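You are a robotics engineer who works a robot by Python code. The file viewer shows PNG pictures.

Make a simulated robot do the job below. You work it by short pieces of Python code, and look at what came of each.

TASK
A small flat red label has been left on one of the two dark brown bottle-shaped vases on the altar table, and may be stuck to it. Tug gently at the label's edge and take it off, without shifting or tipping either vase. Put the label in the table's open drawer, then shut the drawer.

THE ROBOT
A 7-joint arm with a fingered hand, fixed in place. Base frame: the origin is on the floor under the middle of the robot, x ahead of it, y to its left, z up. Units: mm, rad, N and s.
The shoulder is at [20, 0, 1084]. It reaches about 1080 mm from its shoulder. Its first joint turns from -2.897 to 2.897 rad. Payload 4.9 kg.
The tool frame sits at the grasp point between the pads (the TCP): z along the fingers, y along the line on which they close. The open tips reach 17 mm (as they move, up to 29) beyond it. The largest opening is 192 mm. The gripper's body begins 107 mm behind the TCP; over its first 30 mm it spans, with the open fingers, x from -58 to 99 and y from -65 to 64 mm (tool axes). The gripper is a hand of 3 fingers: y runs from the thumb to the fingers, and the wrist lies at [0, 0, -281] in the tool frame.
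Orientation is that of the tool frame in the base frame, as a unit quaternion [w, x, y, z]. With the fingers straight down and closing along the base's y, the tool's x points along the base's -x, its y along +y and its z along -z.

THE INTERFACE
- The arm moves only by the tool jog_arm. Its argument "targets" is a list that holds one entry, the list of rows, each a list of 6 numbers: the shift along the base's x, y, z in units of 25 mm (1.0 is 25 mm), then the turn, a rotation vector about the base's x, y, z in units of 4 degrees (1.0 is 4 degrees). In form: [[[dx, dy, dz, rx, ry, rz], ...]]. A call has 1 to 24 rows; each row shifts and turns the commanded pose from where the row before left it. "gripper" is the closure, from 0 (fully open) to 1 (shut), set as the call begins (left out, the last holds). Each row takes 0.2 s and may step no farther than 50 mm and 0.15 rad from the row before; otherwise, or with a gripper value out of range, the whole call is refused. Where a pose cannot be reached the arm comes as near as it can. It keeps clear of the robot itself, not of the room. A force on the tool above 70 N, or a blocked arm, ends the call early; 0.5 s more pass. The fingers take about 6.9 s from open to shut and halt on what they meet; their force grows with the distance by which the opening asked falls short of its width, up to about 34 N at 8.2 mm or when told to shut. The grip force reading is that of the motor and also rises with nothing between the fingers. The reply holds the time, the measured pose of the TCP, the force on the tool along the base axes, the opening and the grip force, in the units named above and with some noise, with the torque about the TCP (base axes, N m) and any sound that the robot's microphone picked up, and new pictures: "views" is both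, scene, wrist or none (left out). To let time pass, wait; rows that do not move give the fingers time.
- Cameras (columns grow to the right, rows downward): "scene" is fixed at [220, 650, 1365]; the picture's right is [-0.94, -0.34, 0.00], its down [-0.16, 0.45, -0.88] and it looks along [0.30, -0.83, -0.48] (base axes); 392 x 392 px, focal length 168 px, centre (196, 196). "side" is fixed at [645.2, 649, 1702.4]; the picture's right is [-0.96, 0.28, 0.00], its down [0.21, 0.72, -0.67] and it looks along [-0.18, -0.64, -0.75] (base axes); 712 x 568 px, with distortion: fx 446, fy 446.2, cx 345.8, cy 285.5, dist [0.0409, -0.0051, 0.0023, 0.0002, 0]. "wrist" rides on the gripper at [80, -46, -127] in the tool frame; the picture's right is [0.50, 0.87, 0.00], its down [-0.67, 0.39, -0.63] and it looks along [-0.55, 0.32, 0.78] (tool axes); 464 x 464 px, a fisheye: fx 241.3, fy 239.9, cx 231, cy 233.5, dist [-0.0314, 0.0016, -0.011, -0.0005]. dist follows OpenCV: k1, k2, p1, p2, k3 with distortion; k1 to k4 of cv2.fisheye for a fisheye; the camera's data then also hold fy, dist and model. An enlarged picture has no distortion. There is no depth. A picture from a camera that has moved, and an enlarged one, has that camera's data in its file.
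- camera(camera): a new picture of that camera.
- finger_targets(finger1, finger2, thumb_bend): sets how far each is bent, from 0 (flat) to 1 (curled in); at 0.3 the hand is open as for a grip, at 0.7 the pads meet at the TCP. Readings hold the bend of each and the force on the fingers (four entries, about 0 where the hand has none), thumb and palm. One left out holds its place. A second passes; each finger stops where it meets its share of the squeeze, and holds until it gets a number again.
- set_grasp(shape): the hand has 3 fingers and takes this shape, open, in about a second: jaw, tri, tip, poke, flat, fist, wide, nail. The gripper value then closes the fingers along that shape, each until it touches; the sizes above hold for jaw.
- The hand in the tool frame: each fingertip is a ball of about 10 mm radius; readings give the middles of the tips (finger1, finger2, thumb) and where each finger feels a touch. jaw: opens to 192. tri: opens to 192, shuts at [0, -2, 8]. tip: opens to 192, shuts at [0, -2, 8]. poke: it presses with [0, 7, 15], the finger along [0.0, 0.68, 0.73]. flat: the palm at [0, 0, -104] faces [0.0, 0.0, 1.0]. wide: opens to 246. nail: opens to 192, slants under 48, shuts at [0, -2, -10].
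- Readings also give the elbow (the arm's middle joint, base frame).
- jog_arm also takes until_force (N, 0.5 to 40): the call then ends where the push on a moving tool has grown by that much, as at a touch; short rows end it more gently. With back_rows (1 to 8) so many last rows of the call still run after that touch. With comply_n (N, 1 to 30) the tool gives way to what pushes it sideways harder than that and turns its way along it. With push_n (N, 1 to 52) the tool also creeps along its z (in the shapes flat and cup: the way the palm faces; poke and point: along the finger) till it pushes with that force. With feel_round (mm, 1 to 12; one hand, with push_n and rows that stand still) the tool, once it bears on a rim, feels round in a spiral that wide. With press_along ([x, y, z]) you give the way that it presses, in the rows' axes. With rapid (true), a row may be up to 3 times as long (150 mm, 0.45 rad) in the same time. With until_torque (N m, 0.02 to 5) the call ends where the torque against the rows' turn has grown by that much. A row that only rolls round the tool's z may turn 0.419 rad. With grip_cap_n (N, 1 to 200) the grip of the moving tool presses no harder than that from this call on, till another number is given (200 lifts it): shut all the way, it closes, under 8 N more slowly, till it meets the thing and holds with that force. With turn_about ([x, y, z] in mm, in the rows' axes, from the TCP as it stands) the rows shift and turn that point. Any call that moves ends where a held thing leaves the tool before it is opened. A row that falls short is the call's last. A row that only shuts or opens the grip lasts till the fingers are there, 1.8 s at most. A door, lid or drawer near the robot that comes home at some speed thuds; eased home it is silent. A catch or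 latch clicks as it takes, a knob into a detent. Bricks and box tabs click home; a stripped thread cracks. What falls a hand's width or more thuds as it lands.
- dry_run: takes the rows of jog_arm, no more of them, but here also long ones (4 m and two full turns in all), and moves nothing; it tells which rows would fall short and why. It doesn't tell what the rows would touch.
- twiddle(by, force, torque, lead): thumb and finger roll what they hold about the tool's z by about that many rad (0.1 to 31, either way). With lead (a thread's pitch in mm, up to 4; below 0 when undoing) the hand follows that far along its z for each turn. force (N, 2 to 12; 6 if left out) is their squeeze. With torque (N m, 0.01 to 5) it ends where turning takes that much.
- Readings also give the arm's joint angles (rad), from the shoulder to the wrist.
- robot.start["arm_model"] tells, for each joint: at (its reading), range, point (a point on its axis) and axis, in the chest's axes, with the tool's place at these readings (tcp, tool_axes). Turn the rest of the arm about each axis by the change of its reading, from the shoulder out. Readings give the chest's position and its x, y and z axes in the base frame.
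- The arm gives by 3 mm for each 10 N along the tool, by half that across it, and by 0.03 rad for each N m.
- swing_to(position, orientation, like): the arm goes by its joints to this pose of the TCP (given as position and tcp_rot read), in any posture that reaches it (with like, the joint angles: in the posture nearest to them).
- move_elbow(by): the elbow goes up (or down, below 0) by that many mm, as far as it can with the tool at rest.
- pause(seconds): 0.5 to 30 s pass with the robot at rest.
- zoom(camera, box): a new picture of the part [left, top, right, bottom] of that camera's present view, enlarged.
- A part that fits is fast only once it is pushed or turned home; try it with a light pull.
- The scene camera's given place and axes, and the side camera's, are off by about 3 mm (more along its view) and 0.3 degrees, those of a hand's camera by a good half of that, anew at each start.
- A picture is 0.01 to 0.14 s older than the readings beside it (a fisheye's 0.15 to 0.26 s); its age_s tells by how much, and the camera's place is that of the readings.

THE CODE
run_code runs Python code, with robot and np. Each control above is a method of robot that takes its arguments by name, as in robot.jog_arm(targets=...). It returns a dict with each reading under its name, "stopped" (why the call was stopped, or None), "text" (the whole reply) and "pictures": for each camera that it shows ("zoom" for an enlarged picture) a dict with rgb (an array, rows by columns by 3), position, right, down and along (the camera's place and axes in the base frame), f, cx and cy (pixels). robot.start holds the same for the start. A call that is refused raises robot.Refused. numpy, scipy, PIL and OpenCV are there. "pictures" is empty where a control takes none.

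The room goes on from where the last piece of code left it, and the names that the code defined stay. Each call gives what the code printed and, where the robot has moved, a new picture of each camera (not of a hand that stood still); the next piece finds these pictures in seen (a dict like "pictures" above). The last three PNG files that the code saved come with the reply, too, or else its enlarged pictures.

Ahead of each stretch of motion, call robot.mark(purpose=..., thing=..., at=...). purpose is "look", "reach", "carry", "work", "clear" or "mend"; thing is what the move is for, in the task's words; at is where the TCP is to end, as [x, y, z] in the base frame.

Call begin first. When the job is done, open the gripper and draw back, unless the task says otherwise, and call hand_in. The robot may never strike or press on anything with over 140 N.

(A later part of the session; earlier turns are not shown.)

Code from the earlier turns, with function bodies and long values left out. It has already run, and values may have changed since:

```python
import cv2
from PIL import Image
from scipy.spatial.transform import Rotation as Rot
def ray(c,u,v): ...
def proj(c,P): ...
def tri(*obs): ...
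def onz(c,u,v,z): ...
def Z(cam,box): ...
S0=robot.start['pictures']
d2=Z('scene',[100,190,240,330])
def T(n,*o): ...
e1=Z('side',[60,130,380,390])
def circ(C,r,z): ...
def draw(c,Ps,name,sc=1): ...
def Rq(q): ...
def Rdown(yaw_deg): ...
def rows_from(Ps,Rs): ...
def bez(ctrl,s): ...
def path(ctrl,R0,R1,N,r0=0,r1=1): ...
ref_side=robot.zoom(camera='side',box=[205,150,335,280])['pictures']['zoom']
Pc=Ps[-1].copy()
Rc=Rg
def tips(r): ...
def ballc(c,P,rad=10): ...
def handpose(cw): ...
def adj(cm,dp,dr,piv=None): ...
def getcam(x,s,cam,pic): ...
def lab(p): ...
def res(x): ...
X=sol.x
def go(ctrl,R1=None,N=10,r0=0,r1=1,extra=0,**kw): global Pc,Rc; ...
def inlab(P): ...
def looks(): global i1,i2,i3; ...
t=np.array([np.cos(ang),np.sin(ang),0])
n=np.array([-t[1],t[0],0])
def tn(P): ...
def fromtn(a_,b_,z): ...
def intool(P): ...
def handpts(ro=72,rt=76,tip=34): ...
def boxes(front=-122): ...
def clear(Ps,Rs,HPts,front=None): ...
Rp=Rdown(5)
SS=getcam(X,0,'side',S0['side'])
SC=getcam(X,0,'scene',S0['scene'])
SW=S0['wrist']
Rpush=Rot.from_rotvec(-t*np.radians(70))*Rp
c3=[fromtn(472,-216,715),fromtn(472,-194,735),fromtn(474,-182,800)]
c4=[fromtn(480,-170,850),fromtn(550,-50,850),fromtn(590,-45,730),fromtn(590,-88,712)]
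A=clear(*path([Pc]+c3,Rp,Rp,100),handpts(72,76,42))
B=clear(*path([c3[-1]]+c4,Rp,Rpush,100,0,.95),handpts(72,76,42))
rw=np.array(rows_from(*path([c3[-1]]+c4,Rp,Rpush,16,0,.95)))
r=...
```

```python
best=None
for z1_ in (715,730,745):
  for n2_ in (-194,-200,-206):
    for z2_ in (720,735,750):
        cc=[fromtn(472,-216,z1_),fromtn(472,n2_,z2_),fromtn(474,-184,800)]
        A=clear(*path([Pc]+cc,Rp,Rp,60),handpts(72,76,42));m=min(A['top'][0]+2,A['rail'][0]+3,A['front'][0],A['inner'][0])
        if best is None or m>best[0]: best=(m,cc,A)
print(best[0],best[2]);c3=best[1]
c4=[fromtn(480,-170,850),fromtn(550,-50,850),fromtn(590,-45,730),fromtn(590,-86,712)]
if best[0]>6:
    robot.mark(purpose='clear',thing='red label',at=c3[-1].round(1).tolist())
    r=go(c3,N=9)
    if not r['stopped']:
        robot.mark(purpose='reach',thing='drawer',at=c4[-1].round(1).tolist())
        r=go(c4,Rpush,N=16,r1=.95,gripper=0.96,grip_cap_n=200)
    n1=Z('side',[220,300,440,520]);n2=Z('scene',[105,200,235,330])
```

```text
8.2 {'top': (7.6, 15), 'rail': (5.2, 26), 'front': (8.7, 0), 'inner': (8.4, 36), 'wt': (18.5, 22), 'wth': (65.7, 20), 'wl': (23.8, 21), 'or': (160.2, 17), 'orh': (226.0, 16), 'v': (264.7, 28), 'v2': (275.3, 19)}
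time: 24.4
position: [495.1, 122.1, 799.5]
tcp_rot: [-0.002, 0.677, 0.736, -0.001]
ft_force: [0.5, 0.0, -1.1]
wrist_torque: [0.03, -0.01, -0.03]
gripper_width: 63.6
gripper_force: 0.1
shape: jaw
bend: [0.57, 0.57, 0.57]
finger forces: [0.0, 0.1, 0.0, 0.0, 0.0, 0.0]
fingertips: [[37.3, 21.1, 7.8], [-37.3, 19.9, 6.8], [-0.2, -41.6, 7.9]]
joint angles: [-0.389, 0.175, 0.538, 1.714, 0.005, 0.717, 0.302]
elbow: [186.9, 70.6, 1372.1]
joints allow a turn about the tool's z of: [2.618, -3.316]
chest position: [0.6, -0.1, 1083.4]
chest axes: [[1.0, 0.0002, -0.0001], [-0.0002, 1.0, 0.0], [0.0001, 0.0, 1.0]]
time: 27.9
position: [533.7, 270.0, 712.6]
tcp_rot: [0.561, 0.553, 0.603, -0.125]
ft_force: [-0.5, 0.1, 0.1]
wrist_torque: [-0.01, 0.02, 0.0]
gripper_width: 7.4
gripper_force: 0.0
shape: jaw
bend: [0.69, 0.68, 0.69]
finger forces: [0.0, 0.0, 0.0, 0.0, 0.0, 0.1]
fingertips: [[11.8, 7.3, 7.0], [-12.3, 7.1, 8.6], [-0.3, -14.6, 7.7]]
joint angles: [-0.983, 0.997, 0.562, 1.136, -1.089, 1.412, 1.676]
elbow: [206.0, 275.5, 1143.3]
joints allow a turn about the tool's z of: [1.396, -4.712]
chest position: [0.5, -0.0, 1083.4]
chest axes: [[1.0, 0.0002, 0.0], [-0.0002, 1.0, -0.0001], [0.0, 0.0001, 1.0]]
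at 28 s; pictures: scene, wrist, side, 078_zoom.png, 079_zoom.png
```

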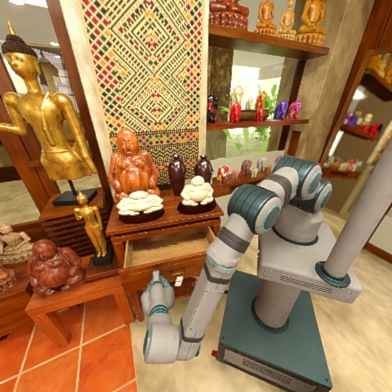

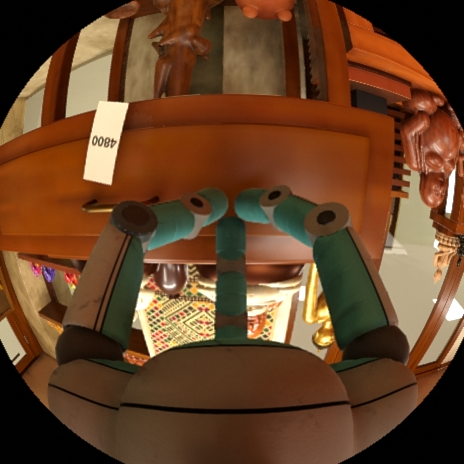

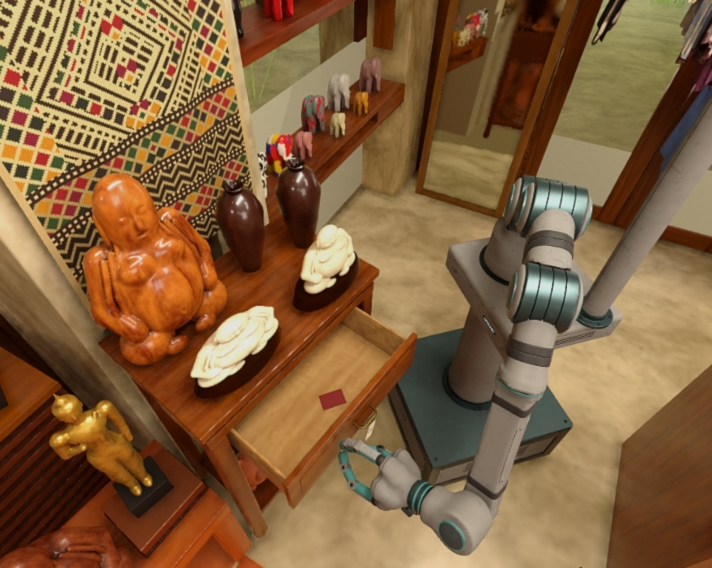

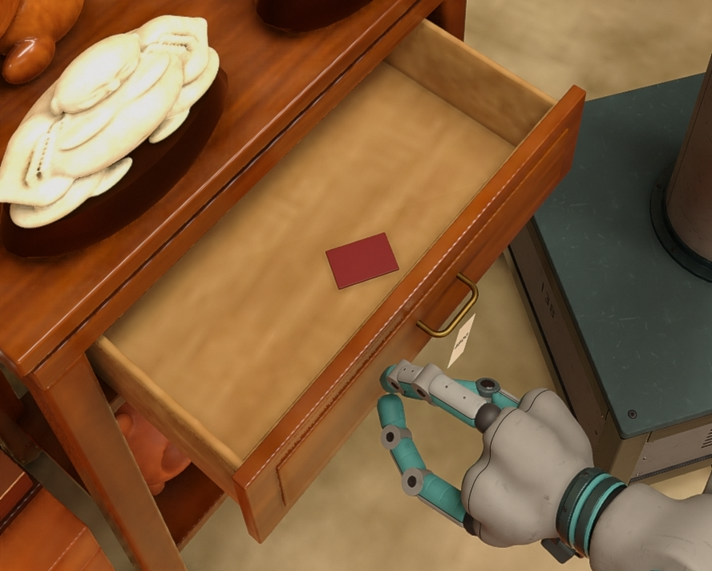

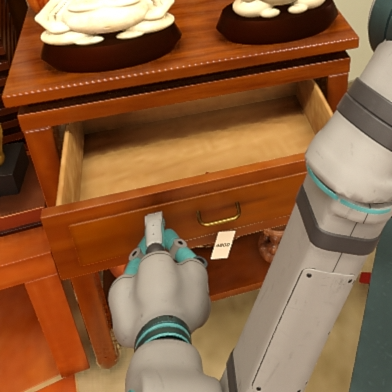

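```python
robot.mark(purpose='work',thing='drawer',at=fromtn(590,-277,712).round(1).tolist())
r=go([fromtn(590,-245,712)],N=18)
f0=np.array(r['ft_force'])@n;print('n',tn(np.array(r['position'])),f0)
if not r['stopped'] and f0<25:
    rows=[[*map(float,-n*3/25),0,0,0]]*15
    r=robot.jog_arm(targets=[rows],until_force=8);print(r['stopped'],r['text'])
    Pc=np.array(r['position']);print(tn(Pc),np.array(r['ft_force'])@n)
n1=Z('side',[190,260,410,500]);n2=Z('scene',[100,195,230,325])
```

```text
time: 31.8
position: [624.3, 139.1, 711.6]
tcp_rot: [0.561, 0.553, 0.603, -0.125]
ft_force: [-0.8, 1.0, -0.4]
wrist_torque: [-0.01, -0.03, -0.01]
gripper_width: 7.3
gripper_force: 0.1
shape: jaw
bend: [0.69, 0.68, 0.69]
finger forces: [0.0, 1.7, 0.0, 0.1, 0.1, 0.0]
fingertips: [[11.8, 7.3, 7.0], [-12.3, 7.1, 8.6], [-0.3, -14.6, 7.7]]
touch: [-, [-10.5, 8.2, 18.9], -]
joint angles: [-0.689, 0.904, 0.637, 1.227, -1.365, 1.278, 1.705]
elbow: [270.2, 204.5, 1161.5]
joints allow a turn about the tool's z of: [1.396, -4.712]
chest position: [0.6, -0.0, 1083.4]
chest axes: [[1.0, 0.0002, -0.0001], [-0.0002, 1.0, -0.0001], [0.0001, 0.0001, 1.0]]
n [ 590.85  -244.939  711.6  ] 1.2781225420057578
stopped in row 15: the force on the tool changed by as much as was asked; the commanded pose now lies on the row's line, as far along as the tool got time: 35.5
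position: [646.4, 107.3, 712.8]
tcp_rot: [0.56, 0.553, 0.604, -0.124]
ft_force: [-4.4, 6.3, 1.1]
wrist_torque: [-0.02, -0.04, -0.04]
gripper_width: 7.3
gripper_force: 0.0
shape: jaw
bend: [0.69, 0.7, 0.69]
finger forces: [0.1, 7.4, 0.1, 0.1, 0.1, 0.1]
fingertips: [[11.8, 7.3, 7.0], [-10.0, 4.8, 6.7], [-0.3, -14.6, 7.7]]
touch: [-, [-7.1, 6.1, 17.4], -]
joint angles: [-0.616, 0.895, 0.648, 1.23, -1.435, 1.25, 1.703]
elbow: [282.4, 188.5, 1163.3]
joints allow a turn about the tool's z of: [1.396, -4.712]
chest position: [0.5, -0.0, 1083.4]
chest axes: [[1.0, 0.0002, 0.0], [-0.0002, 1.0, -0.0002], [0.0, 0.0002, 1.0]]
heard: thud
stopped in row 15: the force on the tool changed by as much as was asked; the commanded pose now lies on the row's line, as far along as the tool got
[ 590.662 -283.664  712.8  ] 7.6843746535164215
at 36 s; pictures: scene, wrist, side, 083_zoom.png, 084_zoom.png
```

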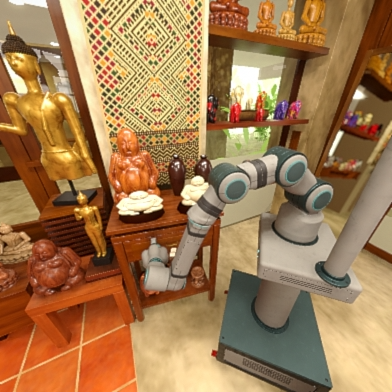

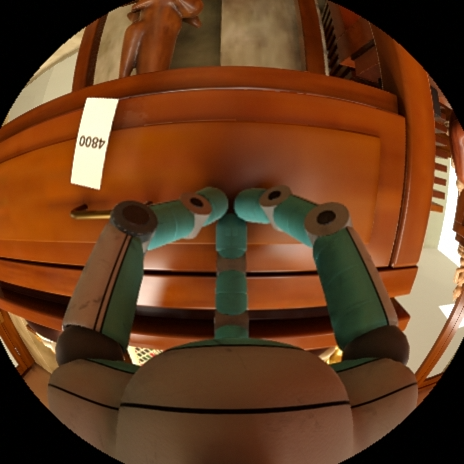

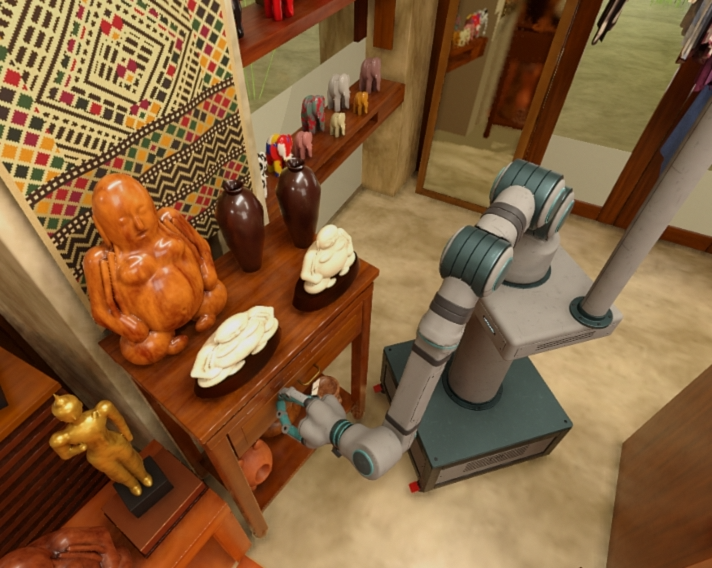

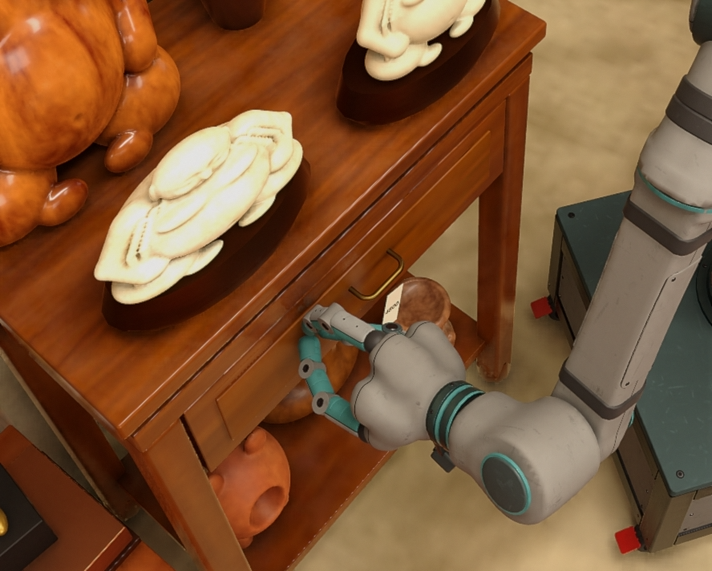

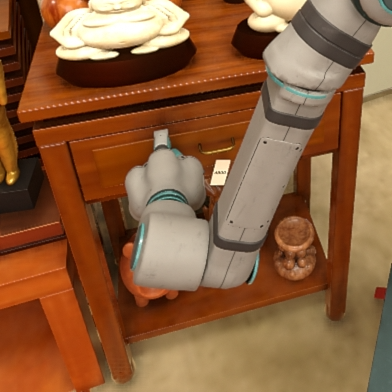

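```python
G=Pc+n*170+[0,0,30]
robot.mark(purpose='clear',thing='drawer',at=G.round(1).tolist())
N=24;ss=np.sin(np.pi/2*np.arange(N+1)/N)
rows=rows_from([Pc+(G-Pc)*s for s in ss],[Rc]*(N+1))
r=robot.jog_arm(targets=[rows],gripper=0.0);print(r['text'])
v=Z('side',[205,150,335,280]);n1=Z('side',[190,280,450,520]);n2=Z('scene',[100,190,240,330]);ee=Z('side',[60,130,380,390])
Image.fromarray(np.hstack([v['rgb'],cv2.absdiff(ref_side['rgb'],v['rgb'])])).save('p1.png')
Image.fromarray(np.hstack([n1['rgb'],cv2.absdiff(e1['rgb'],ee['rgb'])])).save('p2.png')
Image.fromarray(np.hstack([d2['rgb'],n2['rgb']])).resize((1568,784),Image.BICUBIC).save('p3.png')
```

```text
time: 40.5
position: [549.1, 244.0, 742.1]
tcp_rot: [0.561, 0.553, 0.604, -0.124]
ft_force: [1.6, 0.2, 0.3]
wrist_torque: [0.0, -0.01, -0.02]
gripper_width: 191.3
gripper_force: 0.0
shape: jaw
bend: [0.3, 0.3, 0.3]
finger forces: [0.1, 0.1, 0.0, 0.0, 0.0, 0.0]
fingertips: [[91.6, 52.8, 7.8], [-91.9, 52.8, 8.1], [0.1, -105.7, 8.0]]
joint angles: [-0.934, 0.881, 0.607, 1.208, -1.133, 1.393, 1.667]
elbow: [212.8, 259.5, 1174.4]
joints allow a turn about the tool's z of: [1.396, -4.712]
chest position: [0.6, -0.0, 1083.4]
chest axes: [[1.0, 0.0002, -0.0001], [-0.0002, 1.0, -0.0001], [0.0001, 0.0001, 1.0]]
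at 41 s; pictures: scene, wrist, side, p1.png, p2.png, p3.png
```

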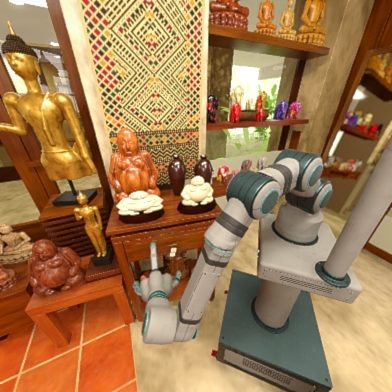

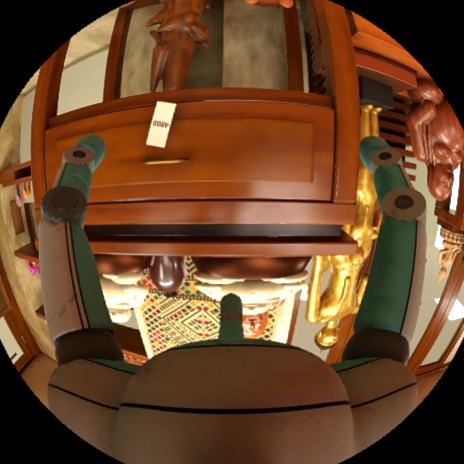

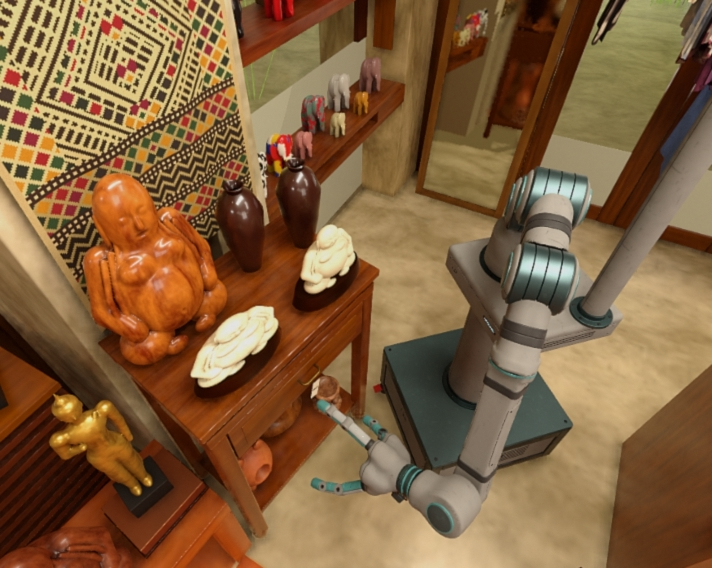

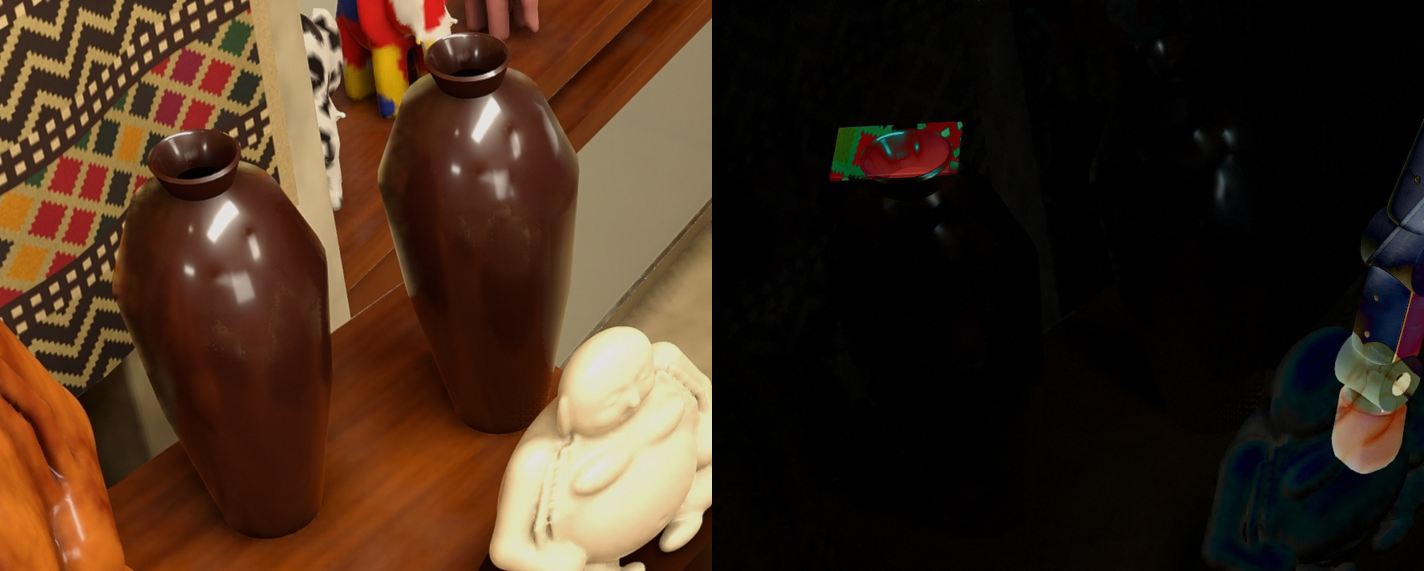

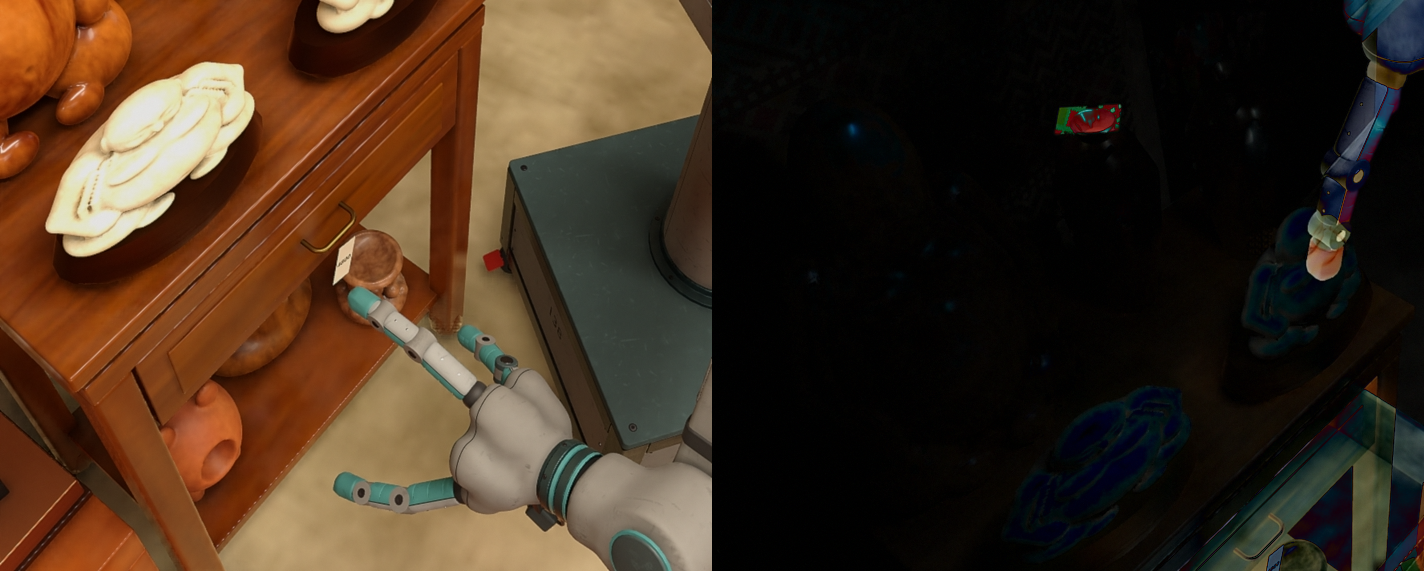

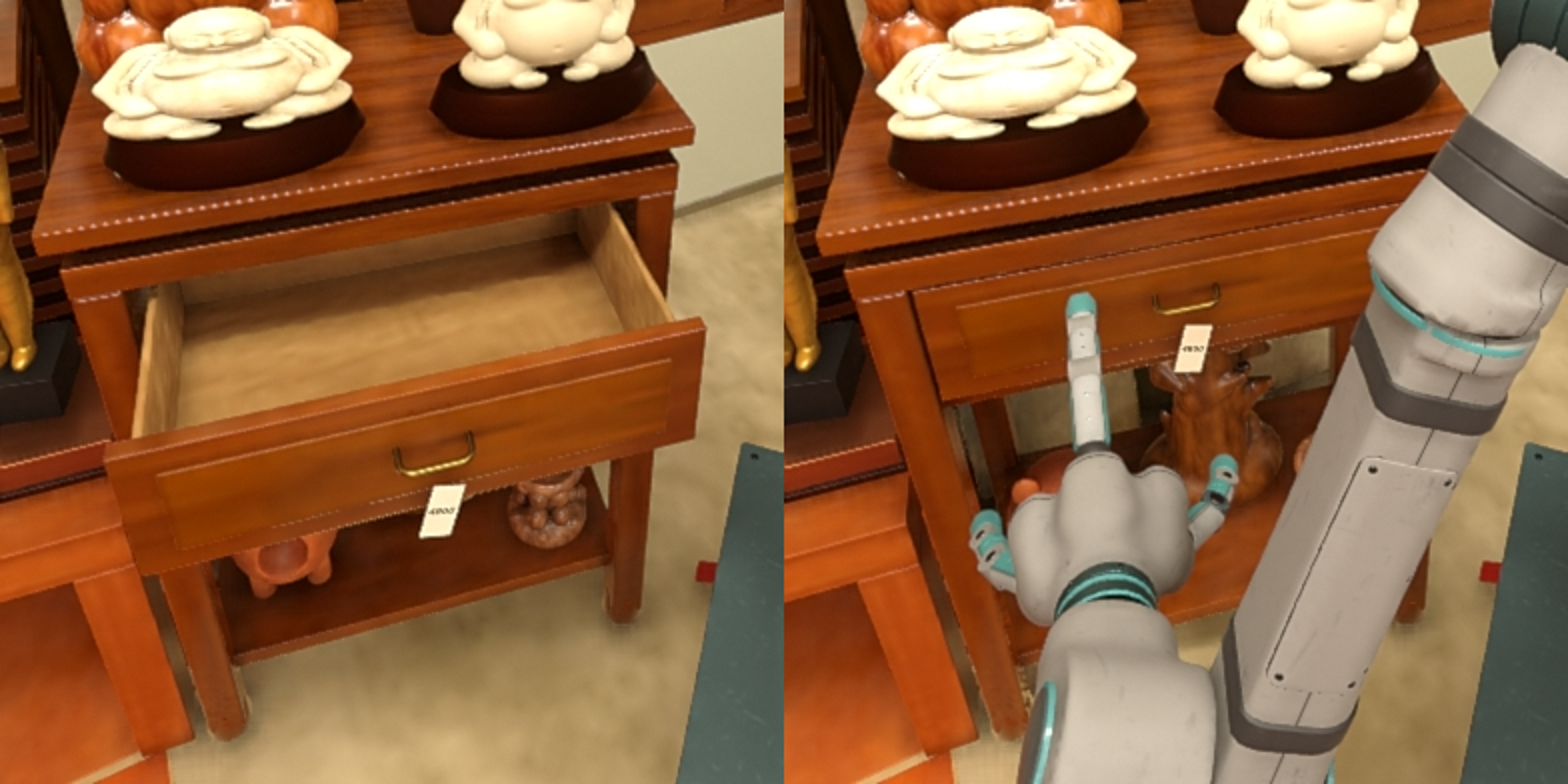

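Request:
hand_in()

```text
Handed in.
```

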